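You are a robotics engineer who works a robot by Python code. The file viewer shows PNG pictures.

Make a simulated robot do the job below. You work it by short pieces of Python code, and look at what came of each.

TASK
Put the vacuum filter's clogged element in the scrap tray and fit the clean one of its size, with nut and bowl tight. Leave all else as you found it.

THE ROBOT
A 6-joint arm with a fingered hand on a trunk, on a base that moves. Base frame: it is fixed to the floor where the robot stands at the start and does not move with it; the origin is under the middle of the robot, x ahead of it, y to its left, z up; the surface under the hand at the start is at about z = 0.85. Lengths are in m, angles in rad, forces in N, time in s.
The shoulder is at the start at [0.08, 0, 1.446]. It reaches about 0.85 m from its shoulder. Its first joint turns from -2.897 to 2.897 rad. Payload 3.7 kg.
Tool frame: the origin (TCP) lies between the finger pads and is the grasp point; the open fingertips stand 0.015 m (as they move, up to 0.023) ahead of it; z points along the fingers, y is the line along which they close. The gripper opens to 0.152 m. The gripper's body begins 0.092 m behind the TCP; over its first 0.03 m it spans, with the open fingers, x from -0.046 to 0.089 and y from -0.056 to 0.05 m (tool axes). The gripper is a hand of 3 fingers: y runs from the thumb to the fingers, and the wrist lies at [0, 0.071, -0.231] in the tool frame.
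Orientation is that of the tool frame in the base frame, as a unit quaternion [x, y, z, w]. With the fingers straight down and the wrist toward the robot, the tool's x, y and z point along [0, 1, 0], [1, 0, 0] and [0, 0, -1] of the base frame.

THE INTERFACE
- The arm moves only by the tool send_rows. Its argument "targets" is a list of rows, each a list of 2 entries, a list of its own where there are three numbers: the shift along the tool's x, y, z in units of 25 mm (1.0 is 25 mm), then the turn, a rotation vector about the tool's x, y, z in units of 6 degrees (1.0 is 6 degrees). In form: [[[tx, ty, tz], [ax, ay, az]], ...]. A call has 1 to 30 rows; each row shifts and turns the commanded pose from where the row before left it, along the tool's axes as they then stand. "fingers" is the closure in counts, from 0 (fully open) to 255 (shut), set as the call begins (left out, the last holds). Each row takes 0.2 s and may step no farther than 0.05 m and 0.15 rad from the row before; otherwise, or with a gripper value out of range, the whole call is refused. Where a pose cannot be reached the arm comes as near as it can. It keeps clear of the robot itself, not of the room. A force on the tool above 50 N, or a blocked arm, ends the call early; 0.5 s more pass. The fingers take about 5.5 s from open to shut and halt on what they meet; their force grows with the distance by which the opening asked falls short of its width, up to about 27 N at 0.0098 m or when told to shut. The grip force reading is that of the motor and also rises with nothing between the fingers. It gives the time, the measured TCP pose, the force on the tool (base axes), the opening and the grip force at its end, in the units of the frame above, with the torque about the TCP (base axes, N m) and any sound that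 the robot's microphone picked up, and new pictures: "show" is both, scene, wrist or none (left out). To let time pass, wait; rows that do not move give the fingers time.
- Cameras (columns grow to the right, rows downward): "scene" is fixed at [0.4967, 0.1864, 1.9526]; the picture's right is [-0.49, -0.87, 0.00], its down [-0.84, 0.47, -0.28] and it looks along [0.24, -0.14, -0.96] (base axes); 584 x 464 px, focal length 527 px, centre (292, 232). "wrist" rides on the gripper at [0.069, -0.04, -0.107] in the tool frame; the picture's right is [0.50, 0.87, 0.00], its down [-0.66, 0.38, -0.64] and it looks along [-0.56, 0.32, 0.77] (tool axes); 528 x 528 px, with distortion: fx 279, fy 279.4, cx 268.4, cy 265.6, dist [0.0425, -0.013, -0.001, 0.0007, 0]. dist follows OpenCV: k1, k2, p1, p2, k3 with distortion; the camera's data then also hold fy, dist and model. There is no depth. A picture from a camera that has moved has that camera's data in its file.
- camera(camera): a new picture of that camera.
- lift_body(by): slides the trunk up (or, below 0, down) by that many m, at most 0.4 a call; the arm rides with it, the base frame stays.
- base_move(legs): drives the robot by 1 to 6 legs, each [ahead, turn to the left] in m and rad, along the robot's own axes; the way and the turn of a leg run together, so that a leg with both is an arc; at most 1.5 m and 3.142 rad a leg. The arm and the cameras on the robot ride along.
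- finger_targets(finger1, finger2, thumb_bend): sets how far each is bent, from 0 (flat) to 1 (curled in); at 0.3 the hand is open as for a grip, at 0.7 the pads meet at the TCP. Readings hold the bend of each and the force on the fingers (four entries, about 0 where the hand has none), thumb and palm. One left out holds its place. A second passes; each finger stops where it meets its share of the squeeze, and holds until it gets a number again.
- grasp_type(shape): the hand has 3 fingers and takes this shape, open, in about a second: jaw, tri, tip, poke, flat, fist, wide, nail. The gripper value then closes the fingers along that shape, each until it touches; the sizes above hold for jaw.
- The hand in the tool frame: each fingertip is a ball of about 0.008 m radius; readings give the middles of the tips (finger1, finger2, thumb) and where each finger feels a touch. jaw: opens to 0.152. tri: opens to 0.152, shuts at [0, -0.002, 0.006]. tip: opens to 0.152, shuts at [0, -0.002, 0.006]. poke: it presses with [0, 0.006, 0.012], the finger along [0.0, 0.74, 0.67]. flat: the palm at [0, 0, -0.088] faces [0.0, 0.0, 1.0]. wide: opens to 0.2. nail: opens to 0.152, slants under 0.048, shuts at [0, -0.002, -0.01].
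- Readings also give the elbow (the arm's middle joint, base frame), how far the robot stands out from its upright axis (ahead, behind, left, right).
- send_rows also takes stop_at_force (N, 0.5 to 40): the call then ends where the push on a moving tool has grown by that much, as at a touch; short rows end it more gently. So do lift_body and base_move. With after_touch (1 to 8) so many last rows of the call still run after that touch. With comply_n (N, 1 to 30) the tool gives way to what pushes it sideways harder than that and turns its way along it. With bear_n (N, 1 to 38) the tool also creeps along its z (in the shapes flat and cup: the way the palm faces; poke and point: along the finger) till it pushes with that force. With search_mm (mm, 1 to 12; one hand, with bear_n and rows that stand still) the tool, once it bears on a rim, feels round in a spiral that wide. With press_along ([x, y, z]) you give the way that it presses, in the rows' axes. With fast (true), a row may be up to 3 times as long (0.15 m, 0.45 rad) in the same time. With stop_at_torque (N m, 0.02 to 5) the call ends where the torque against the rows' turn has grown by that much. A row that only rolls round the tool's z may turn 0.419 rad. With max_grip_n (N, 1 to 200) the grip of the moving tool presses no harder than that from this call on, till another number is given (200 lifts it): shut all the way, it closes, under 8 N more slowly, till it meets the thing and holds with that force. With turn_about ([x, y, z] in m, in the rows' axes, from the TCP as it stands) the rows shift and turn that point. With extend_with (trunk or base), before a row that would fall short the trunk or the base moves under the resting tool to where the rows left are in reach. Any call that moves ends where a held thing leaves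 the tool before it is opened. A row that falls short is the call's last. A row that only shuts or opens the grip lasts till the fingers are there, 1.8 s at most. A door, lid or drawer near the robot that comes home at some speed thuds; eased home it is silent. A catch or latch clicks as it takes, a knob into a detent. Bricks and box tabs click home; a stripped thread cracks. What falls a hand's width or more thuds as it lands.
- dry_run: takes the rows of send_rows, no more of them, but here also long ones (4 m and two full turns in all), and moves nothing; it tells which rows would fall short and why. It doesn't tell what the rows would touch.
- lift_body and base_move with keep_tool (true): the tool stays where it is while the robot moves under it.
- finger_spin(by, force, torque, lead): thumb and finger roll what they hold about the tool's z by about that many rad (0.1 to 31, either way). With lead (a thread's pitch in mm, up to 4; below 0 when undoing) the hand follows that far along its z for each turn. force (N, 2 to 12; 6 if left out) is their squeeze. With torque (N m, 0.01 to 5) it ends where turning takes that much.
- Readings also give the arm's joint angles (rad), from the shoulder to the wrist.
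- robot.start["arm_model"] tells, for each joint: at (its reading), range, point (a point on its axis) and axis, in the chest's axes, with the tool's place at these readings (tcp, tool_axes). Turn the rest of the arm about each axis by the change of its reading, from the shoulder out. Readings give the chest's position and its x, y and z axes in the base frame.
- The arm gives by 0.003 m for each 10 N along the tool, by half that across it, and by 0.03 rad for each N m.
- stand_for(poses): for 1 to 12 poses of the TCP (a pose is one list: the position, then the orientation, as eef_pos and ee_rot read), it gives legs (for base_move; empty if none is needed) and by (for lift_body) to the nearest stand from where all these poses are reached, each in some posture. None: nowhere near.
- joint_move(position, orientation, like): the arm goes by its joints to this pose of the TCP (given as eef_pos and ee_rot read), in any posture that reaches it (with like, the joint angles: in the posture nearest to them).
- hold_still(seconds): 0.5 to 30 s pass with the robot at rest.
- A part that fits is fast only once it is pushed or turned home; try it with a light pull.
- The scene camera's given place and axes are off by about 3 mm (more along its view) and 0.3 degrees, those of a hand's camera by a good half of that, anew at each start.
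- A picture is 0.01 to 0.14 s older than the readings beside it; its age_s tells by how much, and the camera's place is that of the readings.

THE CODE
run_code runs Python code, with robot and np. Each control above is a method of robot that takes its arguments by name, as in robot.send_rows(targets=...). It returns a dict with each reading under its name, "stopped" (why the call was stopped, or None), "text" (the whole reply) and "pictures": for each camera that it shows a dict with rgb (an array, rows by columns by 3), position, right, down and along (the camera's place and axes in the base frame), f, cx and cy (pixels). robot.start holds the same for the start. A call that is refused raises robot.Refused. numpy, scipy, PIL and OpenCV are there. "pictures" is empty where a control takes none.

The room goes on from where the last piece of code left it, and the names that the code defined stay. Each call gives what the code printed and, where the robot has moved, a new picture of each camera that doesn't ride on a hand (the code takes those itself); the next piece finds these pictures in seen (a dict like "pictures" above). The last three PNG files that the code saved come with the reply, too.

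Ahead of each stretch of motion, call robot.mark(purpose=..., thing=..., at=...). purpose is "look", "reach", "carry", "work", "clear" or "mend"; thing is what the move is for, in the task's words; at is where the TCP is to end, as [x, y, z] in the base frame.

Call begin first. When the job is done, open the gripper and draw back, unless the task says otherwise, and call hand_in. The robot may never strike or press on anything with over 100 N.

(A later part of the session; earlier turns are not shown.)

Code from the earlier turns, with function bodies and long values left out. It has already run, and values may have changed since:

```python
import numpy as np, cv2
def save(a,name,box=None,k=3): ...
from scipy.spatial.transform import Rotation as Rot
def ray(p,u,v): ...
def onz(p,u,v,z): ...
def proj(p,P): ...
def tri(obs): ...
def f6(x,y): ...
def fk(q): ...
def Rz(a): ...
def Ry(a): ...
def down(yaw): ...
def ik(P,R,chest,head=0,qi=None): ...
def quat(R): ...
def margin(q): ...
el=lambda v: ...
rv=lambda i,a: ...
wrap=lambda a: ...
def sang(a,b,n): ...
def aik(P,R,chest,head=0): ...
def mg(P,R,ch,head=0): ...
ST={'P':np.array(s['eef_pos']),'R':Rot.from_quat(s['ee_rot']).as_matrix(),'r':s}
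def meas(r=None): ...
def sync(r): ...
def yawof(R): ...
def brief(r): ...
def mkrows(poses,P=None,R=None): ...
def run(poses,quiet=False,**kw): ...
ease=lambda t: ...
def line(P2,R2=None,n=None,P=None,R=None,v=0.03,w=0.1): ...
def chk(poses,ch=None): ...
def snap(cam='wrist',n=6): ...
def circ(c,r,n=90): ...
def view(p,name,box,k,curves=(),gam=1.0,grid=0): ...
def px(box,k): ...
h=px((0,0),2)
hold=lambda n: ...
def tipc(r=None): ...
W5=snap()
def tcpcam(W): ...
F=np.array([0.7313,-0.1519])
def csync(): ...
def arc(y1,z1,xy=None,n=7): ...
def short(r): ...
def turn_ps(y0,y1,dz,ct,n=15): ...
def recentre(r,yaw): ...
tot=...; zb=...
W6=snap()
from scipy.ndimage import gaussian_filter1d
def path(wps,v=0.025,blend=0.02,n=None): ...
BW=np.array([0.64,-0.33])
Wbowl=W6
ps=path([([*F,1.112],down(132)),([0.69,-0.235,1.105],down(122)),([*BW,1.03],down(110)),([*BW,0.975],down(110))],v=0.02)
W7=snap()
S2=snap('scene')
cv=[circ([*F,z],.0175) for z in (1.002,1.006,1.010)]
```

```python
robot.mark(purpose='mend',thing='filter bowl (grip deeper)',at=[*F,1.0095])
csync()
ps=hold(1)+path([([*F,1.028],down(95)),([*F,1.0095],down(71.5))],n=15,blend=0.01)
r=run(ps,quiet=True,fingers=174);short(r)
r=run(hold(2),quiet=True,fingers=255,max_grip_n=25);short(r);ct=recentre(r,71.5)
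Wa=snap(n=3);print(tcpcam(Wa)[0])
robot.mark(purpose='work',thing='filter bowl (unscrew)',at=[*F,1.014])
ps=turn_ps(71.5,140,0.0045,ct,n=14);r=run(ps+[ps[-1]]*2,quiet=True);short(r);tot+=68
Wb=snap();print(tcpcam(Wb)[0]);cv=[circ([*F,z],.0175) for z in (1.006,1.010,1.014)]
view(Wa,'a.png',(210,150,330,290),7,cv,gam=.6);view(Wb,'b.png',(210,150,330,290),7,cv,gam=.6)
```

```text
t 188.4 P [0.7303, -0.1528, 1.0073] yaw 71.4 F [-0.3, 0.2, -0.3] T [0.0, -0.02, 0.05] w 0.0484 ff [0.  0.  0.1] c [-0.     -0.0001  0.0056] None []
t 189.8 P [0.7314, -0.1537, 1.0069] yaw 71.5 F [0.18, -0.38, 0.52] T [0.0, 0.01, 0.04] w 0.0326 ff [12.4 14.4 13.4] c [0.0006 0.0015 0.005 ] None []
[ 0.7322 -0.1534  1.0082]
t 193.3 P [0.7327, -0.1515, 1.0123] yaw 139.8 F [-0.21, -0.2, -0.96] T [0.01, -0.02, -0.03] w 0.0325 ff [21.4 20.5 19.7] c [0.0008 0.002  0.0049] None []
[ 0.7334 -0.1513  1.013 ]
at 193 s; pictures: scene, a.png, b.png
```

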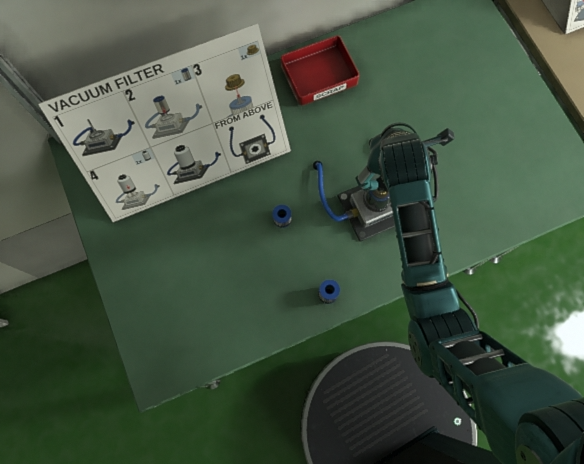

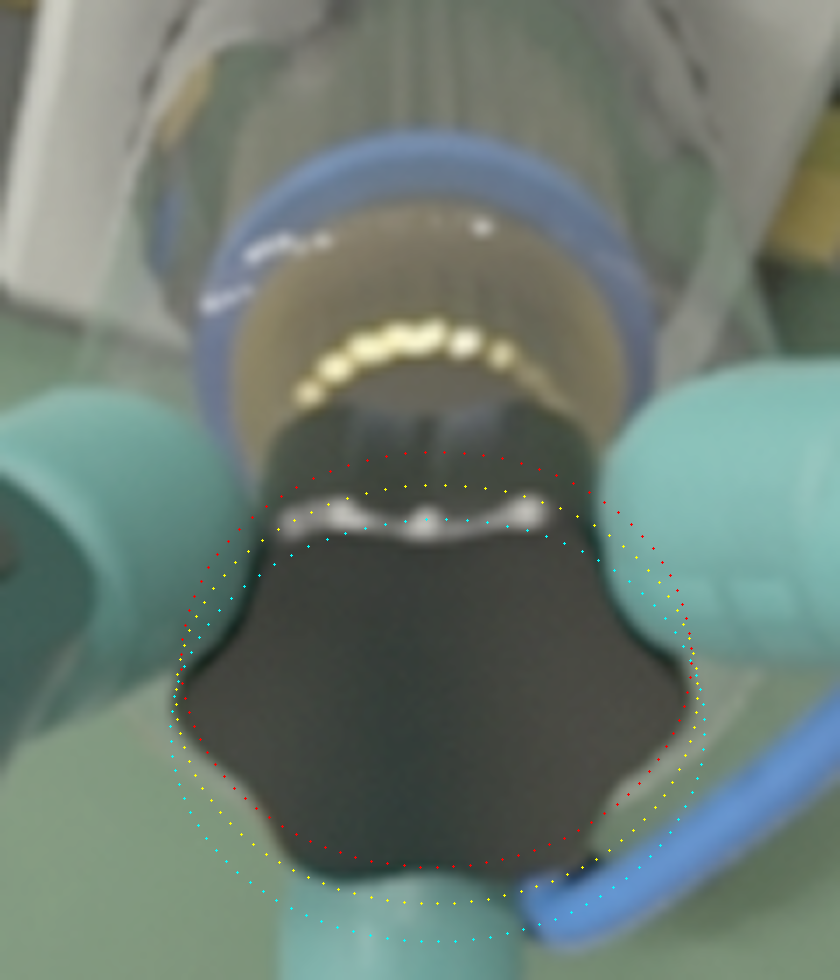

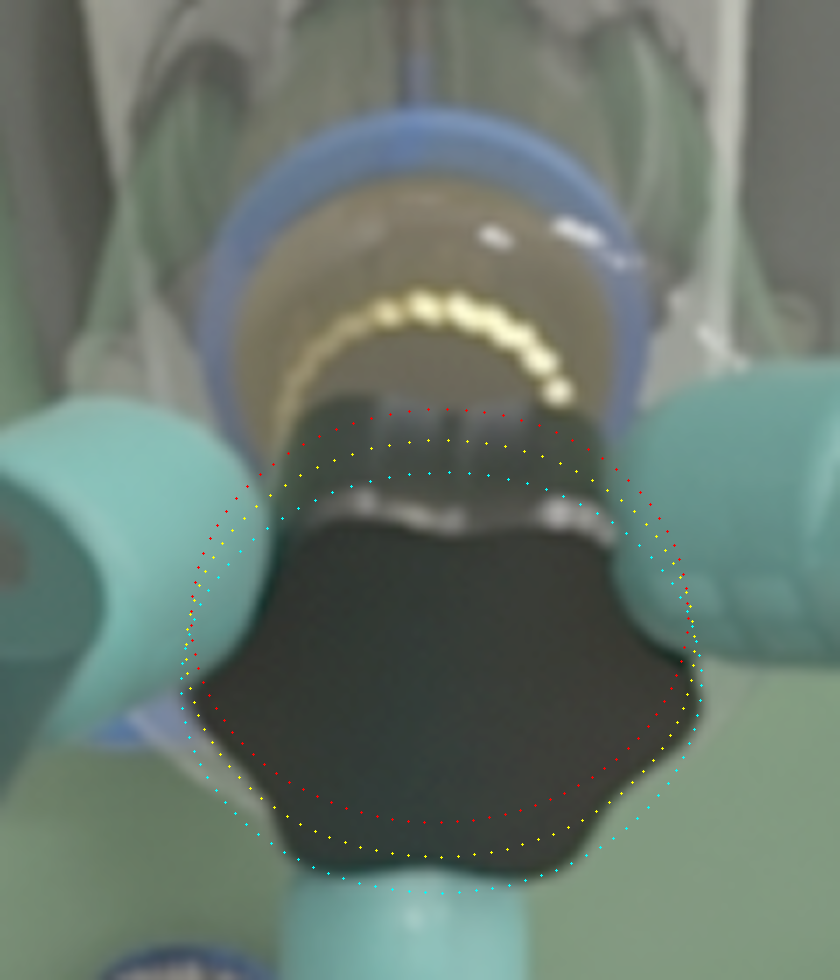

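```python
Wbowl=Wb;ST['P']=ST['P']+[0,0,-0.0012]
robot.mark(purpose='carry',thing='filter bowl',at=[*BW,0.957])
xy=ST['P'][:2]
ps=path([([*xy,1.04],down(140)),([*xy,1.112],down(132)),([0.69,-0.235,1.105],down(122)),([*BW,1.03],down(110)),([*BW,0.972],down(110))],v=0.018);chk(ps)
r=run(ps);W7=snap();view(W7,'w.png',(0,0,528,528),2);S2=snap('scene');view(S2,'c.png',(330,165,420,245),10,gam=.7)
```

```text
margins [0.23, 0.23, 0.23, 0.22, 0.22, 0.22, 0.23, 0.24, 0.25, 0.26, 0.25, 0.25, 0.25, 0.24, 0.24, 0.25, 0.25, 0.26, 0.27, 0.28, 0.29, 0.3, 0.31, 0.33, 0.34, 0.35, 0.36, 0.37, 0.37, 0.37]
t 199.7 P [ 0.6406 -0.3282  0.972 ] yaw 109.9 zax [ 0.002  0.002 -1.   ] F [0.1, -0.5, -0.7] T [-0.03, -0.02, -0.04] w 0.0325 gf 24.8 ff [22.6, 21.0, 0.1, 0.0, 19.5, 0.0] stop None
   > touch: [[0.0156, 0.0111, 0.0034], [-0.0142, 0.0099, 0.0048], [0.0007, -0.0151, 0.0048]]
   > joints allow a turn about the tool's z of: [1.571, -0.175]
at 200 s; pictures: scene, w.png, c.png
```

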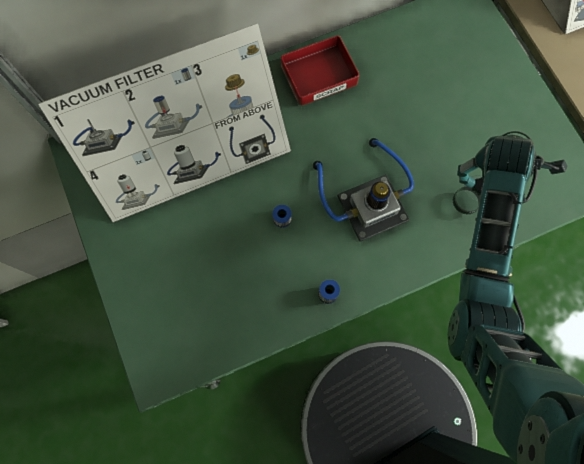

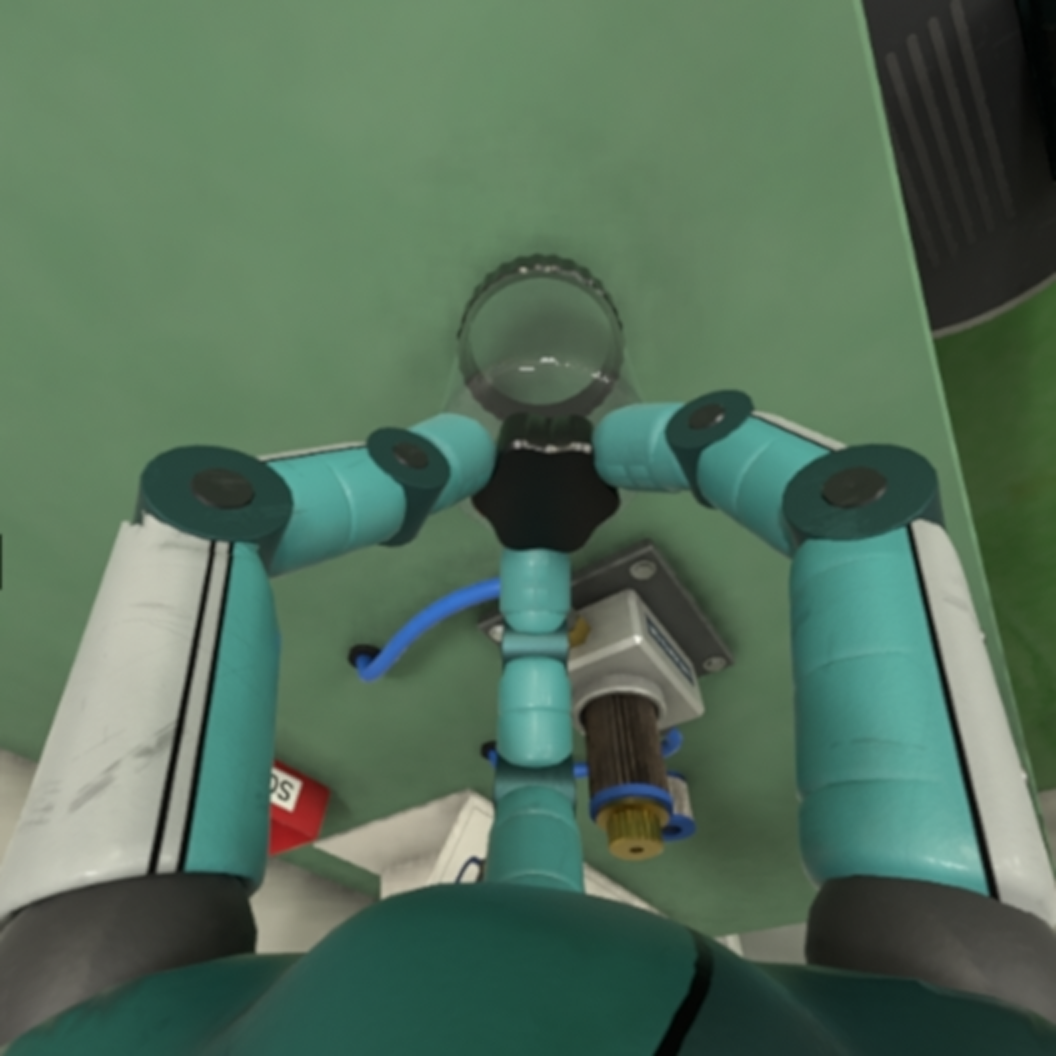

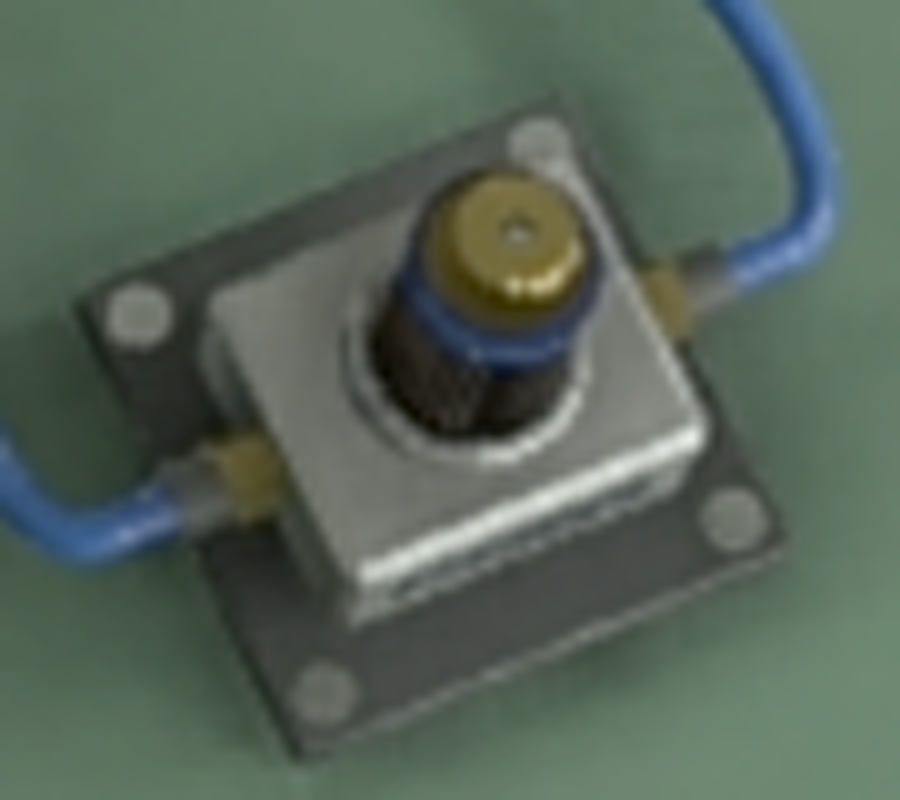

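```python
def lin(dz,step=0.002):
    n=int(np.ceil(abs(dz)/step));return [(ST['P']+[0,0,dz*i/n],ST['R']) for i in range(1,n+1)]
r=run(lin(-0.026,0.0025),stop_at_force=2);W8=snap();print(tcpcam(W8)[0],tipc())
c10=px((330,165),10)
print('nut top',tri([(S2,*c10(516,229)),(W7,*h(636,849))]))
cv=[circ([*F,.977],.012),circ([*F,.962],.017),circ([*F,.959],.0205),circ([*F,.907],.025),circ([*F,.898],.025)]
view(W7,'a.png',(270,315,360,440),8,cv);view(W8,'b.png',(270,325,360,455),8,cv)
```

```text
t 202.3 P [ 0.6407 -0.3292  0.9532] yaw 109.9 zax [ 0.  0. -1.] F [0.7, 0.8, 0.6] T [-0.04, 0.03, -0.02] w 0.0325 gf 25.0 ff [23.7, 22.0, 0.0, 0.0, 19.7, 0.0] stop stopped in row 10: the force on the tool changed by as much as was asked; the commanded pose now lies on the row's line, as far along as the tool got
   > touch: [[0.0165, 0.0103, 0.0042], [-0.0137, 0.01, 0.0054], [0.0014, -0.0145, 0.0049]]
   > joints allow a turn about the tool's z of: [3.142, -0.175]
   > stopped in row 10: the force on the tool changed by as much as was asked; the commanded pose now lies on the row's line, as far along as the tool got
[ 0.6412 -0.3304  0.9534] (array([0.001 , 0.0021, 0.0044]), array([ 0.6391, -0.3276,  0.9488]), np.float64(0.02240140074596994))
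nut top (array([ 0.7343, -0.1504,  0.9768]), [0.0016, 0.0016])
at 202 s; pictures: scene, a.png, b.png
```

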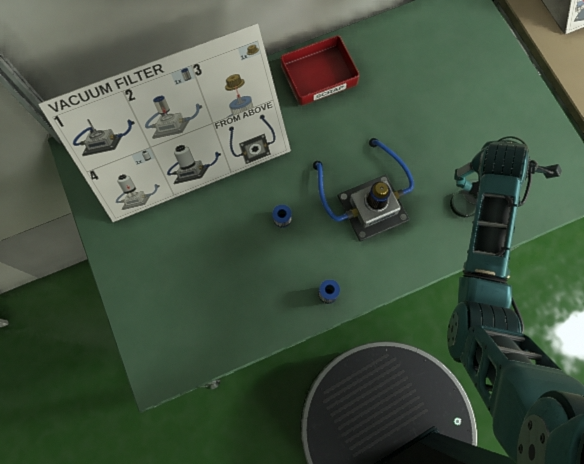

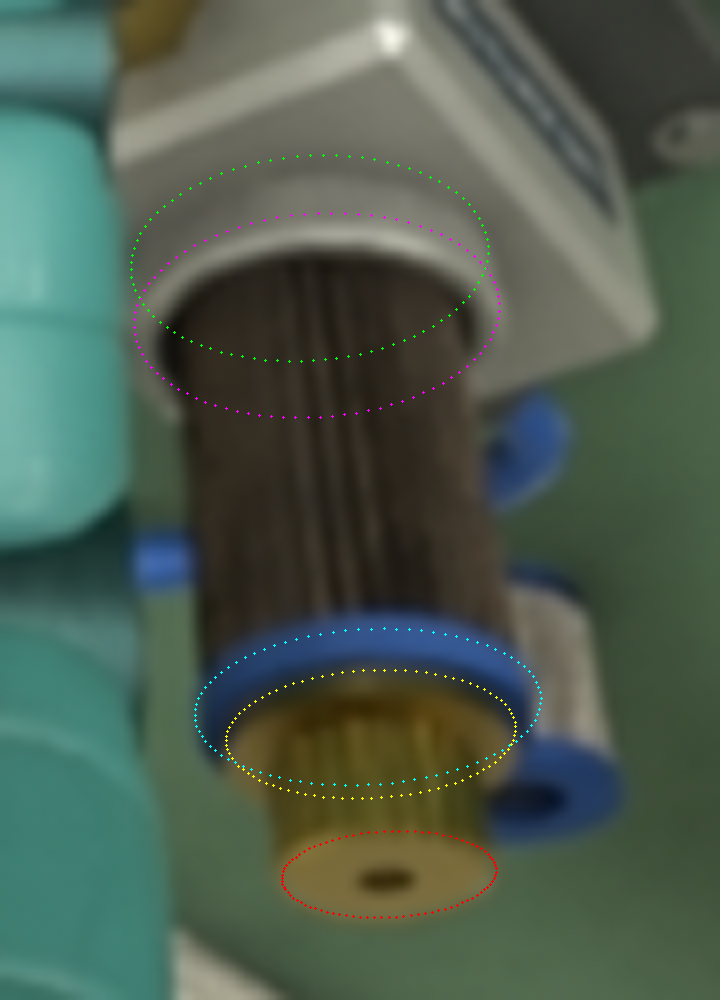

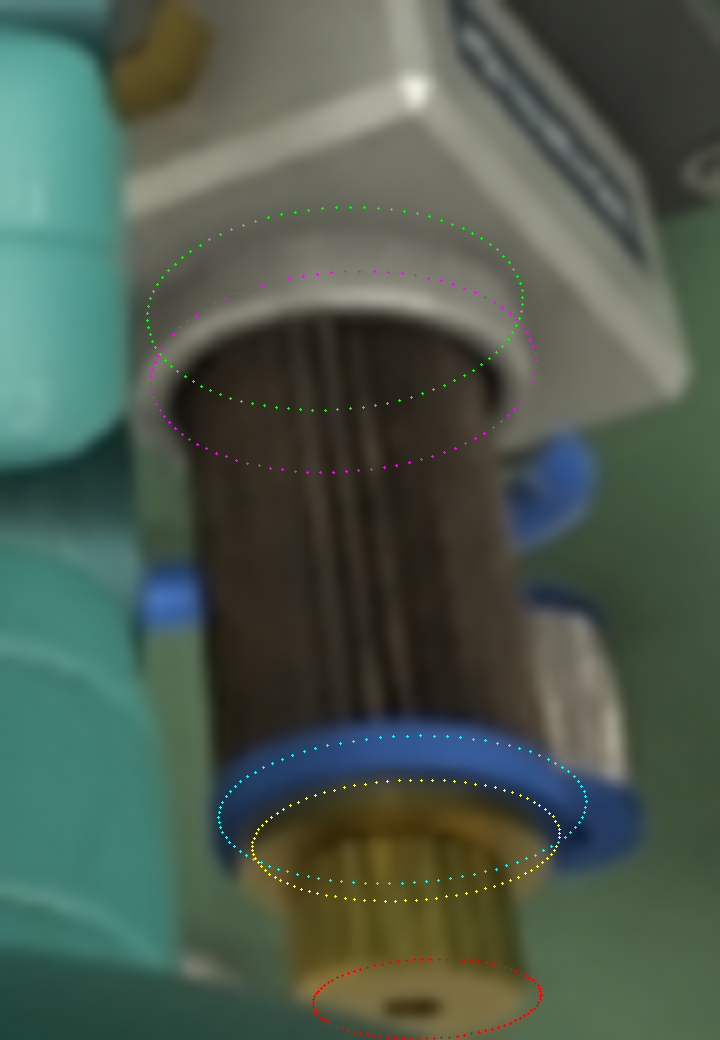

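```python
csync();BOWL=(ST['P'].copy(),110);print(BOWL)
robot.mark(purpose='clear',thing='filter bowl',at=[0.641,-0.33,0.99])
r=run(hold(1),quiet=True,fingers=176)
robot.mark(purpose='reach',thing='nut',at=[*F,0.9775])
ps=path([(ST['P']+[0,0,0.04],down(110)),([0.71,-0.195,1.02],down(78)),([*F,1.018],down(68)),([*F,0.995],down(66))],v=0.025,blend=0.016);chk(ps)
r=run(ps);W9=snap();print(tcpcam(W9)[0])
cv=[circ([*F,.977],.012),circ([*F,.963],.017),circ([*F,.960],.0205)]
view(W9,'a.png',(210,150,330,290),7,cv,gam=.7)
```

```text
(array([ 0.641 , -0.33  ,  0.9534]), 110)
margins [0.4, 0.38, 0.37, 0.37, 0.47, 0.56, 0.48, 0.4, 0.31, 0.23, 0.16, 0.1, 0.06, 0.07, 0.08, 0.09]
t 207.3 P [ 0.7293 -0.1499  0.9943] yaw 66.3 zax [-0.001 -0.006 -1.   ] F [0.1, 0.1, 0.6] T [0.01, 0.04, 0.01] w 0.0472 gf 0.0 ff [0.0, 0.0, 0.1, 0.0, 0.1, 0.0] stop None
   > joints allow a turn about the tool's z of: [0.175, -1.396]
[ 0.7288 -0.1496  0.9957]
at 207 s; pictures: scene, a.png
```

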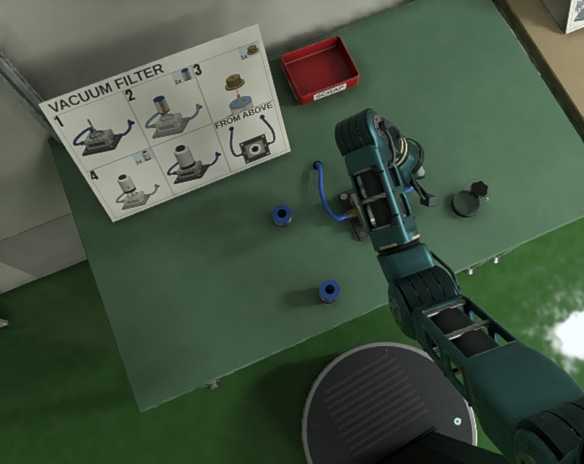

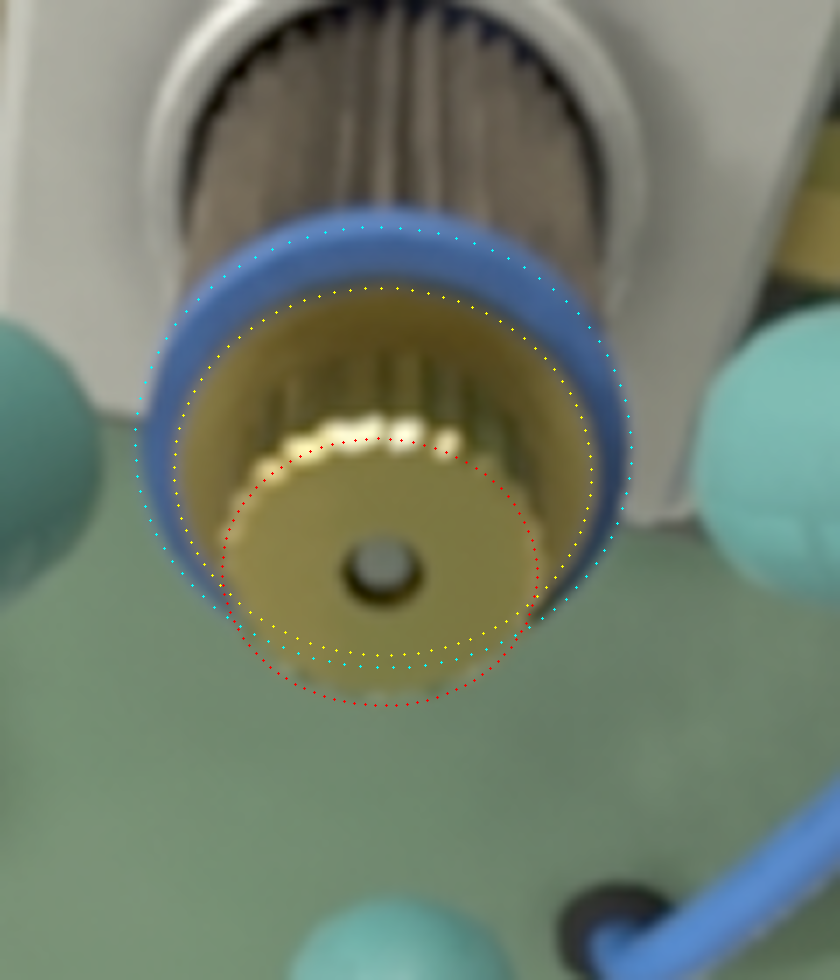

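```python
csync();chk([([*F,.978],down(y)) for y in range(50,160,5)])
zb=0.9775
r=run(line([*F,zb],down(62),n=5),quiet=True,fingers=192);short(r);print(tcpcam(snap(n=1)))
r=run(hold(3),quiet=True,fingers=255,max_grip_n=25);short(r);ct=recentre(r,62);Wa=snap(n=3);print(r.get('touch'))
robot.mark(purpose='work',thing='nut (unscrew)',at=[*F,0.98])
ps=turn_ps(62,148,0.0005,ct,n=16);r=run(ps+[ps[-1]]*2,quiet=True,stop_at_torque=1.0);short(r);totn=86
Wb=snap(n=3);print(tcpcam(Wb)[0])
view(Wa,'a.png',(210,150,330,290),7,cv,gam=.7);view(Wb,'b.png',(210,150,330,290),7,cv,gam=.7)
```

```text
margins [0.0, 0.04, 0.08, 0.13, 0.17, 0.21, 0.26, 0.3, 0.35, 0.4, 0.44, 0.49, 0.53, 0.57, 0.61, 0.55, 0.46, 0.37, 0.27, 0.17, 0.07, -0.03]
t 208.7 P [0.7325, -0.1517, 0.9749] yaw 62.1 F [0.8, 0.2, -0.1] T [-0.01, 0.01, 0.0] w 0.038 ff [0.1 0.  0.1] c [ 0.0004 -0.0004  0.0058] None []
(array([ 0.733 , -0.152 ,  0.9765]), array([[-0.8828,  0.4697,  0.0012],
       [ 0.4697,  0.8828, -0.0009],
       [-0.0015, -0.0002, -1.    ]]))
t 210.6 P [0.7326, -0.1519, 0.9747] yaw 62.0 F [-0.06, -0.25, 0.02] T [0.2, -0.02, 0.07] w 0.0206 ff [22.  19.5 21.3] c [0.0007 0.0012 0.0061] None []
[[0.0125, 0.0102, 0.0129], [-0.0133, 0.0051, 0.0127], [0.0017, -0.0116, 0.006]]
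t 214.7 P [0.7325, -0.1503, 0.9768] yaw 147.8 F [-2.97, 4.21, 0.01] T [0.12, 0.26, -0.02] w 0.0202 ff [23.  21.2 21.8] c [0.0007 0.0012 0.0061] None []
[ 0.7313 -0.1496  0.9755]
at 215 s; pictures: scene, a.png, b.png
```

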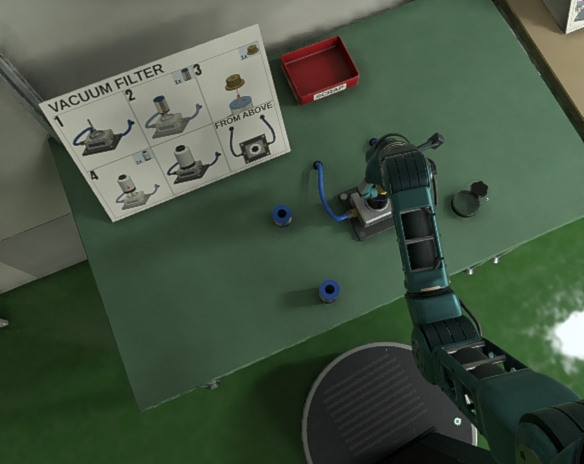

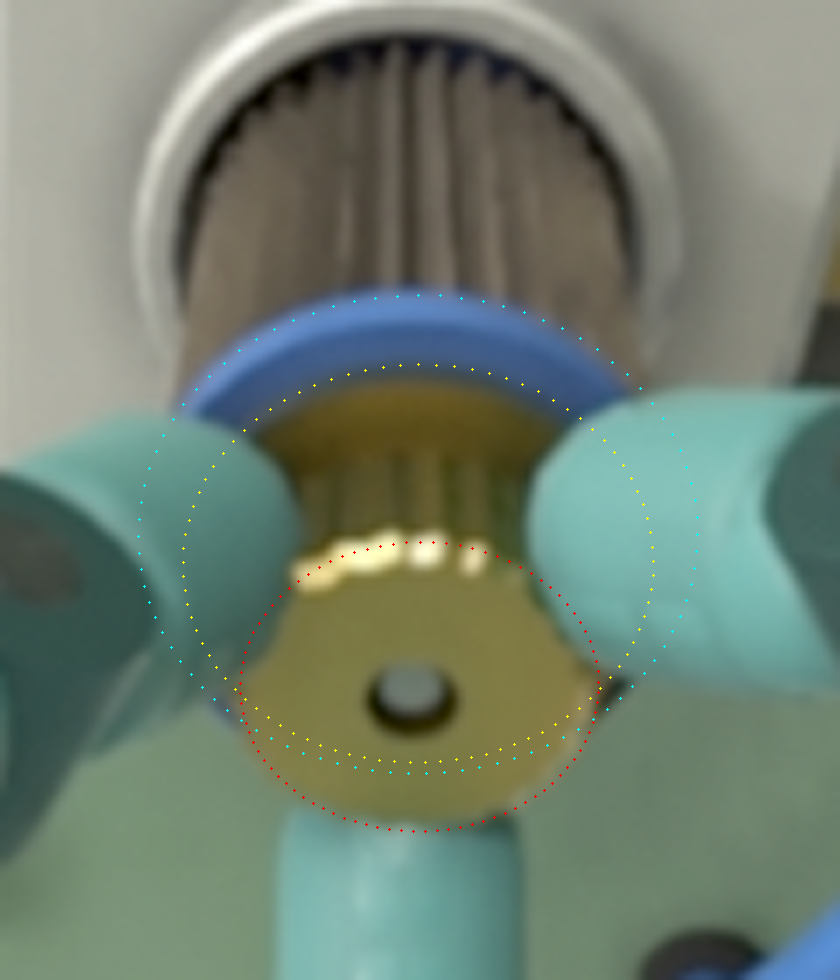

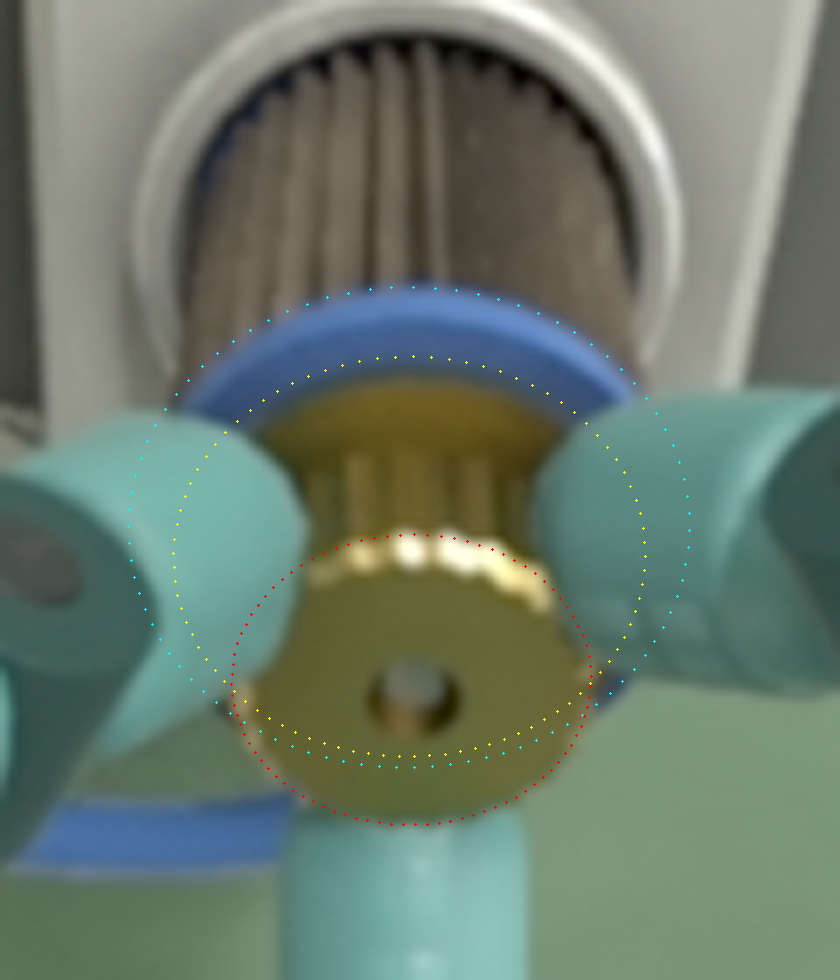

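```python
def zmeas():
    W=robot.camera(camera='wrist')['pictures']['wrist'];return 0.5*(tcpcam(W)[0][2]+meas()[0][2])
ST['P']=ST['P']+[0,0,-0.0019]
def unscrew_nut(n):
    global totn
    for i in range(n):
        zb=0.9768+0.001*totn/360
        r=run(hold(1)+arc(60,zb,F,n=16),quiet=True,fingers=200)
        r=run(hold(1),quiet=True,fingers=255,max_grip_n=20);short(r);ct=recentre(r,60)
        zm=zmeas();ST['P'][2]+=0.5*(zm-zb);print('   z',round(zm,4),round(zb,4))
        ps=turn_ps(60,148,0.0032,ct*0.6,n=16);r=run(ps+[ps[-1]]*2,quiet=True);short(r);totn+=88
        if r['stopped'] or r['mean force'][2]>-1.6: break
    print(totn)
unscrew_nut(5)
Wb=snap(n=3);print(tcpcam(Wb)[0]);view(Wb,'b.png',(210,150,330,290),7,cv,gam=.7)
```

```text
t 221.5 P [0.7318, -0.1508, 0.9761] yaw 59.7 F [0.04, 0.2, 0.64] T [0.15, -0.07, 0.03] w 0.0187 ff [20.5 17.8 17. ] c [ 0.0003 -0.0001  0.0059] None []
   z 0.9761 0.977
t 225.6 P [0.7312, -0.1501, 0.9758] yaw 147.6 F [-1.94, 0.28, -11.21] T [0.0, 0.13, -0.02] w 0.0187 ff [18.9 15.9 16.2] c [ 0.0003 -0.0001  0.0059] None []
t 232.1 P [0.7327, -0.1518, 0.976] yaw 59.9 F [-0.37, -0.15, 0.06] T [0.05, 0.0, -0.01] w 0.0167 ff [12.9 11.5 14.8] c [0.0028 0.0001 0.0064] None []
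   z 0.9766 0.9773
t 236.1 P [0.7321, -0.1501, 0.9769] yaw 147.6 F [-1.95, -2.02, -6.58] T [-0.01, 0.08, -0.05] w 0.0164 ff [18.7 15.4 20.3] c [0.0027 0.0005 0.006 ] None []
t 242.0 P [0.7305, -0.1507, 0.9782] yaw 59.9 F [0.31, -0.24, 0.17] T [0.0, 0.01, -0.02] w 0.0209 ff [10.9 11.6 11.2] c [-0.     -0.      0.0059] None []
   z 0.9782 0.9775
t 246.1 P [0.7304, -0.1505, 0.9779] yaw 147.7 F [0.95, -2.64, -5.14] T [0.0, -0.02, -0.05] w 0.0208 ff [17.7 17.5 18.2] c [-0.0011 -0.0006  0.0059] None []
t 252.8 P [0.7299, -0.1501, 0.9779] yaw 59.7 F [0.26, -0.73, 0.15] T [-0.01, -0.04, 0.0] w 0.0199 ff [10.7 13.1 13.2] c [-0.0016  0.0003  0.0056] None []
   z 0.9786 0.9778
t 256.9 P [0.7316, -0.1518, 0.9796] yaw 147.9 F [1.82, -3.62, -2.38] T [-0.02, -0.04, -0.03] w 0.0194 ff [16.7 17.2 19.9] c [-0.0016  0.0003  0.0056] None []
t 263.6 P [0.7307, -0.1493, 0.9784] yaw 59.7 F [-0.22, -0.77, 0.39] T [0.06, -0.05, -0.01] w 0.0177 ff [11.9 13.6 15.1] c [-0.0007  0.0004  0.0067] None []
   z 0.978 0.978
t 267.2 P [0.7307, -0.1508, 0.9772] yaw 147.8 F [-0.76, -2.62, -6.77] T [0.05, 0.07, -0.04] w 0.0172 ff [15.9 17.2 19.7] c [-0.0007  0.0004  0.0067] None []
526
[ 0.7311 -0.1511  0.9786]
at 267 s; pictures: scene, b.png
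```

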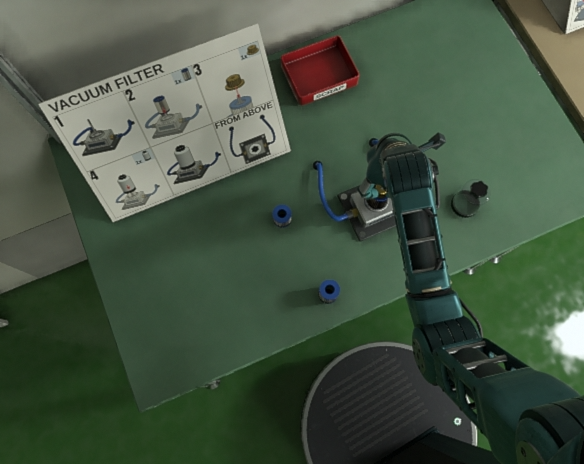

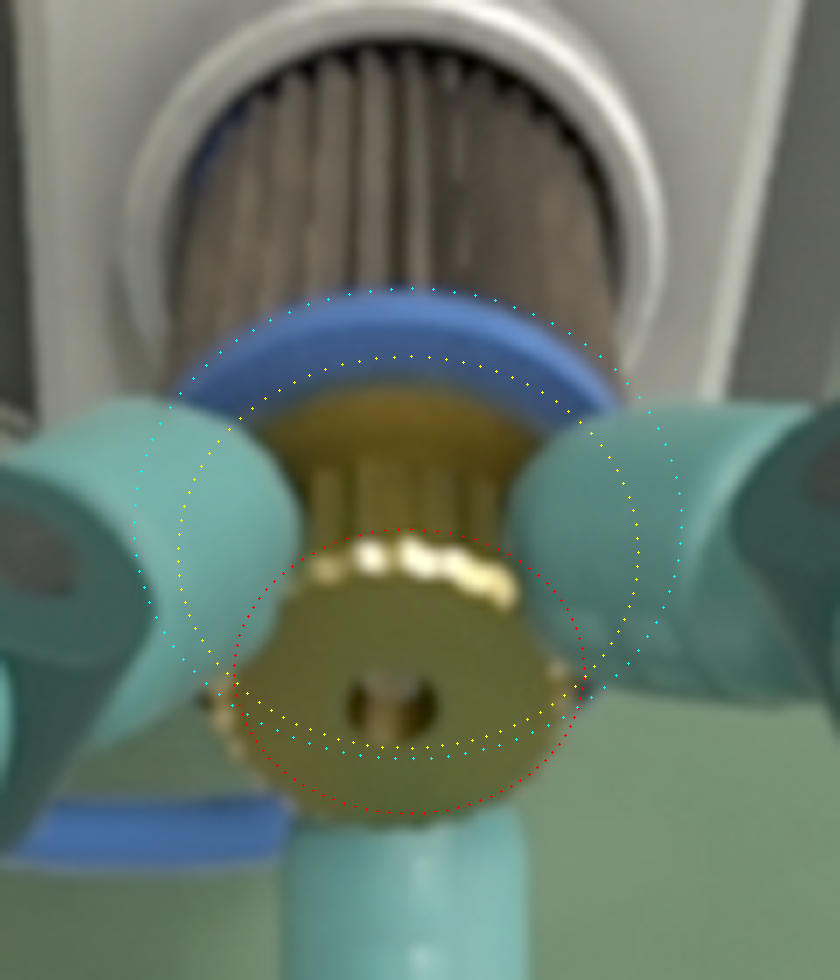

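```python
def unscrew_nut(n):
    global totn
    for i in range(n):
        zb=0.9763+0.0014*totn/360
        r=run(hold(1)+arc(60,zb,F,n=16),quiet=True,fingers=200)
        r=run(hold(1),quiet=True,fingers=255,max_grip_n=20);short(r);ct=recentre(r,60)
        zm=zmeas();ST['P'][2]+=0.4*(zm-zb);print('   z',round(zm,4),round(zb,4))
        ps=turn_ps(60,148,0.003,ct*0.6,n=16);r=run(ps+[ps[-1]]*2,quiet=True);short(r);totn+=88
        if r['stopped'] or r['mean force'][2]>-1.6: break
    print(totn)
unscrew_nut(5)
Wb=snap(n=3);print(tcpcam(Wb)[0]);view(Wb,'b.png',(210,150,330,290),7,cv,gam=.7)
```

```text
t 273.9 P [0.7323, -0.1507, 0.9768] yaw 59.9 F [0.0, 0.25, 0.43] T [-0.03, -0.1, -0.05] w 0.0209 ff [11.  12.6 12.3] c [ 0.0001 -0.0005  0.0061] None []
   z 0.9776 0.9783
t 277.9 P [0.7321, -0.1509, 0.9779] yaw 147.7 F [-1.53, 0.03, -6.48] T [0.02, 0.04, -0.03] w 0.0214 ff [16.7 17.1 16.3] c [ 0.0002 -0.0007  0.0056] None []
t 284.1 P [0.7318, -0.1502, 0.9775] yaw 59.7 F [-0.11, -0.12, 0.22] T [0.0, 0.0, -0.01] w 0.0218 ff [17.1 16.8 17.9] c [-0.0011 -0.0013  0.005 ] None []
   z 0.9781 0.9787
t 288.2 P [0.7305, -0.1513, 0.9788] yaw 147.6 F [-0.88, 2.32, -5.11] T [-0.03, 0.0, -0.03] w 0.0209 ff [16.6 17.5 17.1] c [-0.0011 -0.0009  0.005 ] None []
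t 294.4 P [0.7317, -0.1521, 0.9784] yaw 59.7 F [0.14, 0.08, 0.29] T [0.0, -0.01, -0.04] w 0.0204 ff [13.3 14.6 13.2] c [0.001  0.0014 0.0058] None []
   z 0.9785 0.979
t 298.4 P [0.7331, -0.1511, 0.9794] yaw 147.6 F [0.63, -0.67, -6.35] T [0.02, 0.0, -0.05] w 0.0195 ff [17.7 17.6 17. ] c [0.0011 0.0015 0.0059] None []
t 304.3 P [0.7323, -0.1526, 0.9793] yaw 59.9 F [-0.5, 0.11, 0.16] T [-0.01, -0.09, -0.02] w 0.0186 ff [12.5 12.3 14. ] c [-0.0003  0.0016  0.0058] None []
   z 0.9793 0.9794
t 308.4 P [0.7317, -0.1502, 0.9808] yaw 147.6 F [-0.03, -0.66, -6.41] T [-0.04, -0.02, -0.03] w 0.0178 ff [17.6 16.8 18.6] c [0.0001 0.0013 0.0058] None []
t 315.3 P [0.7333, -0.1501, 0.9808] yaw 59.7 F [-0.36, -0.33, 0.03] T [0.02, -0.01, -0.03] w 0.0222 ff [12.2 12.6 12.8] c [-0.0012 -0.0011  0.0055] None []
   z 0.9809 0.9797
t 319.1 P [0.7306, -0.1515, 0.9809] yaw 147.9 F [-3.98, -1.01, -3.35] T [0.0, 0.02, -0.05] w 0.0222 ff [18.2 16.5 16.9] c [-0.0012 -0.0008  0.0049] None []
966
[ 0.731  -0.151   0.9819]
at 319 s; pictures: scene, b.png
```

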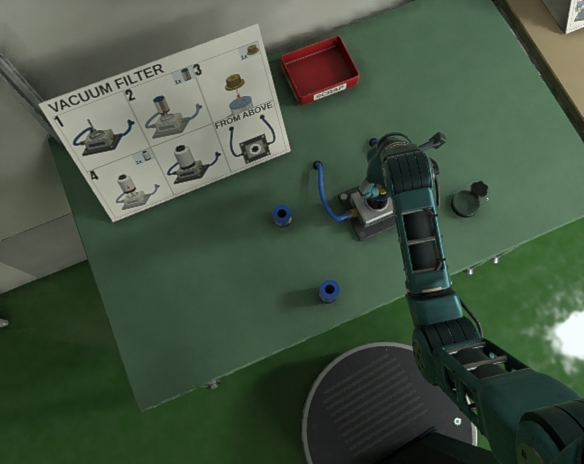

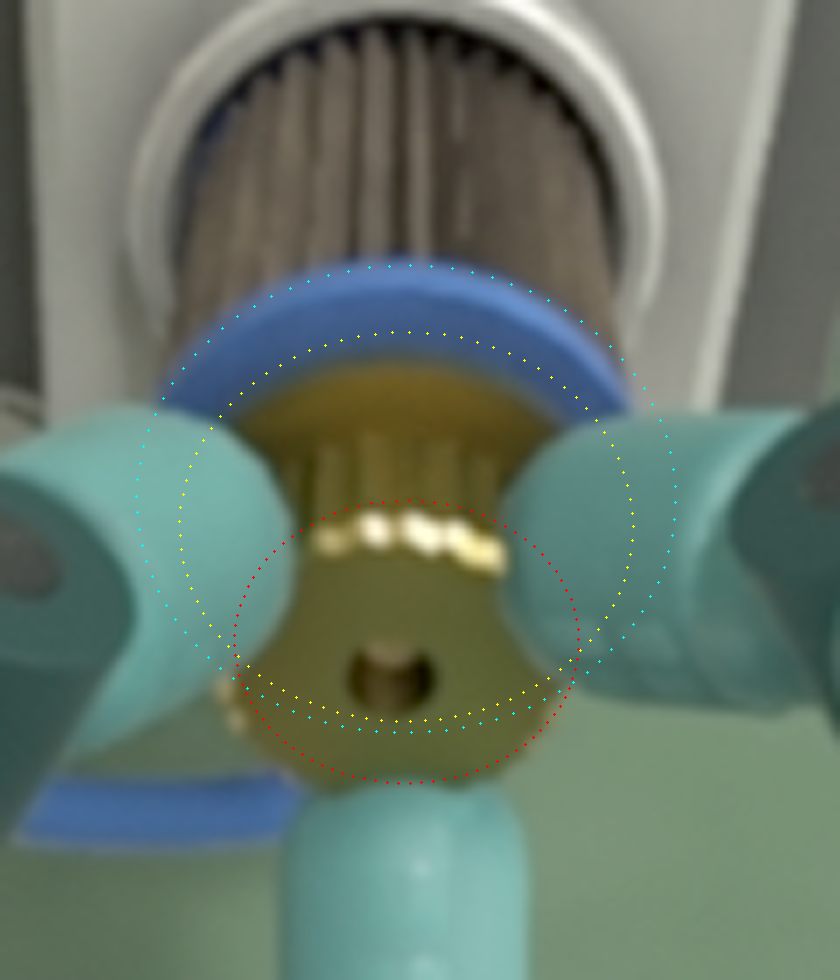

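```python
print(tipc(),r.get('touch'),ST['r'].get('touch'))
def unscrew_nut(n):
    global totn
    for i in range(n):
        zb=0.9755+0.001*totn/360
        r=run(hold(1)+arc(60,zb,F,n=16),quiet=True,fingers=200)
        r=run(hold(1),quiet=True,fingers=255,max_grip_n=20);short(r);ct=recentre(r,60)
        zm=zmeas();ST['P'][2]+=0.4*(zm-zb);print('   z',round(zm,4),round(zb,4),round(tipc()[2],4))
        ps=turn_ps(60,148,0.0028,ct*0.6,n=16);r=run(ps+[ps[-1]]*2,quiet=True);short(r);totn+=88
        if r['stopped'] or r['mean force'][2]>-1.6: break
    print(totn,r.get('touch'),tipc())
unscrew_nut(4)
Wb=snap(n=3);print(tcpcam(Wb)[0]);view(Wb,'b.png',(210,150,330,290),7,cv,gam=.7)
```

```text
(array([-0.0012, -0.0008,  0.0049]), array([ 0.7319, -0.1509,  0.976 ]), np.float64(0.017700184584768984)) [[0.0137, 0.0097, 0.0124], [-0.014, 0.0056, 0.0126], [0.0001, -0.0126, 0.0059]] [[0.01, 0.0046, 0.0062], [-0.0099, 0.0059, 0.0059], [-0.0009, -0.0124, 0.0045]]
t 325.9 P [0.7317, -0.1522, 0.979] yaw 59.8 F [-0.23, 0.24, -0.04] T [0.11, -0.02, 0.01] w 0.0218 ff [13.1 12.8 12.5] c [0.0011 0.0004 0.0057] None []
   z 0.9782 0.9782 0.0185
t 329.6 P [0.7327, -0.1504, 0.9786] yaw 148.0 F [-2.63, 1.46, -3.24] T [0.04, 0.1, -0.05] w 0.0217 ff [16.1 17.1 15.5] c [0.0002 0.0001 0.0051] None []
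t 335.7 P [0.7324, -0.15, 0.9783] yaw 59.9 F [-0.38, 0.27, 0.51] T [0.07, -0.05, -0.04] w 0.022 ff [12.1 12.9 11.9] c [-0.0003 -0.0011  0.0058] None []
   z 0.9776 0.9784 0.0181
t 339.4 P [0.7298, -0.1507, 0.9786] yaw 147.6 F [-1.96, 0.56, -2.82] T [0.02, 0.14, -0.02] w 0.021 ff [16.7 16.7 16.9] c [-0.0003 -0.0001  0.0056] None []
t 345.3 P [0.7315, -0.1511, 0.9784] yaw 60.1 F [-0.28, 0.17, 0.49] T [0.07, -0.1, -0.01] w 0.0206 ff [16.9 18.  17.4] c [-0.0007 -0.0003  0.0059] None []
   z 0.9783 0.9787 0.0182
t 349.4 P [0.7319, -0.1522, 0.9794] yaw 147.8 F [-3.02, 1.84, -5.41] T [0.13, 0.11, -0.01] w 0.0197 ff [15.7 17.6 17.5] c [-0.0007 -0.0003  0.0059] None []
t 355.5 P [0.7312, -0.1503, 0.9776] yaw 59.6 F [-0.14, -0.07, 0.34] T [0.05, -0.04, -0.02] w 0.0196 ff [11.6 13.5 12.9] c [-0.0004 -0.001   0.0066] None []
   z 0.9781 0.9789 0.0184
t 359.2 P [0.7303, -0.1507, 0.9788] yaw 147.9 F [-1.57, 3.65, -5.22] T [0.09, 0.11, -0.03] w 0.0199 ff [16.4 19.2 17.6] c [-0.0006  0.0002  0.0065] None []
1318 [[0.0128, 0.0054, 0.0127], [-0.0132, 0.0081, 0.012], [-0.0006, -0.0131, 0.0053]] (array([-0.0006,  0.0002,  0.0065]), array([ 0.7304, -0.1501,  0.9723]), np.float64(0.017976842612290603))
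[ 0.7302 -0.1518  0.9798]
at 359 s; pictures: scene, b.png
```

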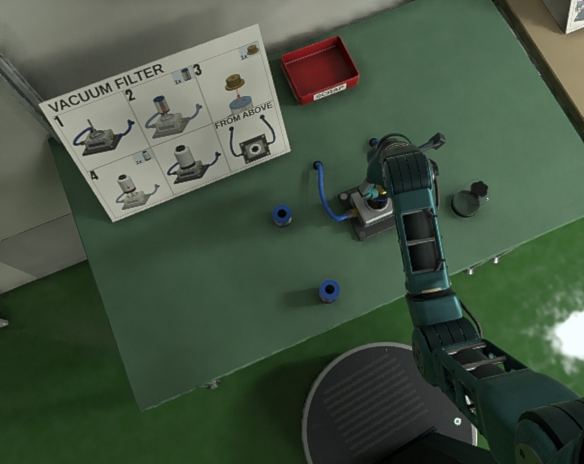

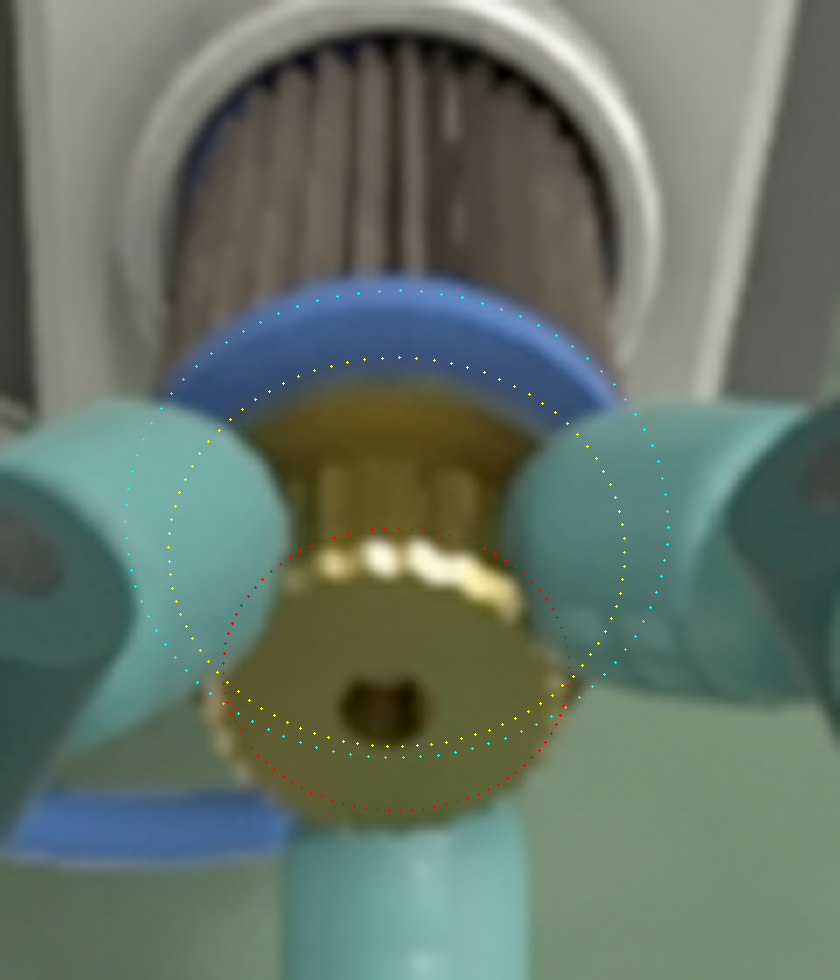

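```python
def unscrew_nut(n):
    global totn
    for i in range(n):
        zb=0.9762+0.001*totn/360
        r=run(hold(1)+arc(58,zb,F,n=13),quiet=True,fingers=202) if False else run(hold(1)+arc(60,zb,F,n=16),quiet=True,fingers=202)
        r=run(hold(1),quiet=True,fingers=255,max_grip_n=20);ct=recentre(r,60)
        zm=zmeas();ST['P'][2]+=0.4*(zm-zb);print('   z',round(zm,4),round(zb,4),round(tipc()[2],4))
        ps=turn_ps(60,148,0.0028,ct*0.6,n=16);r=run(ps+[ps[-1]]*2,quiet=True);short(r);totn+=88
        if r['stopped'] or r['mean force'][2]>-1.5: break
    print(totn,r.get('touch'),tipc())
unscrew_nut(6)
Wb=snap(n=3);print(tcpcam(Wb)[0]);view(Wb,'b.png',(210,150,330,290),7,cv,gam=.7)
```

```text
z 0.982 0.9799 0.018
t 370.0 P [0.7332, -0.1521, 0.9815] yaw 147.6 F [1.43, -0.61, -3.54] T [-0.07, -0.02, -0.05] w 0.0212 ff [16.7 17.4 15.4] c [0.0002 0.0012 0.0047] None []
   z 0.9804 0.9801 0.0181
t 380.2 P [0.7318, -0.1512, 0.9838] yaw 147.9 F [-0.68, 0.27, -0.55] T [0.02, -0.02, 0.0] w 0.0194 ff [13.5 13.6 11.3] c [0.     0.0009 0.0062] None []
1494 [[0.0128, 0.0072, 0.0106], [-0.0113, 0.0093, 0.0108], [0.0001, -0.0115, 0.0058]] (array([0.    , 0.0009, 0.0062]), array([ 0.7311, -0.1508,  0.9776]), np.float64(0.017666105302960488))
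[ 0.733  -0.1511  0.9842]
at 380 s; pictures: scene, b.png
```

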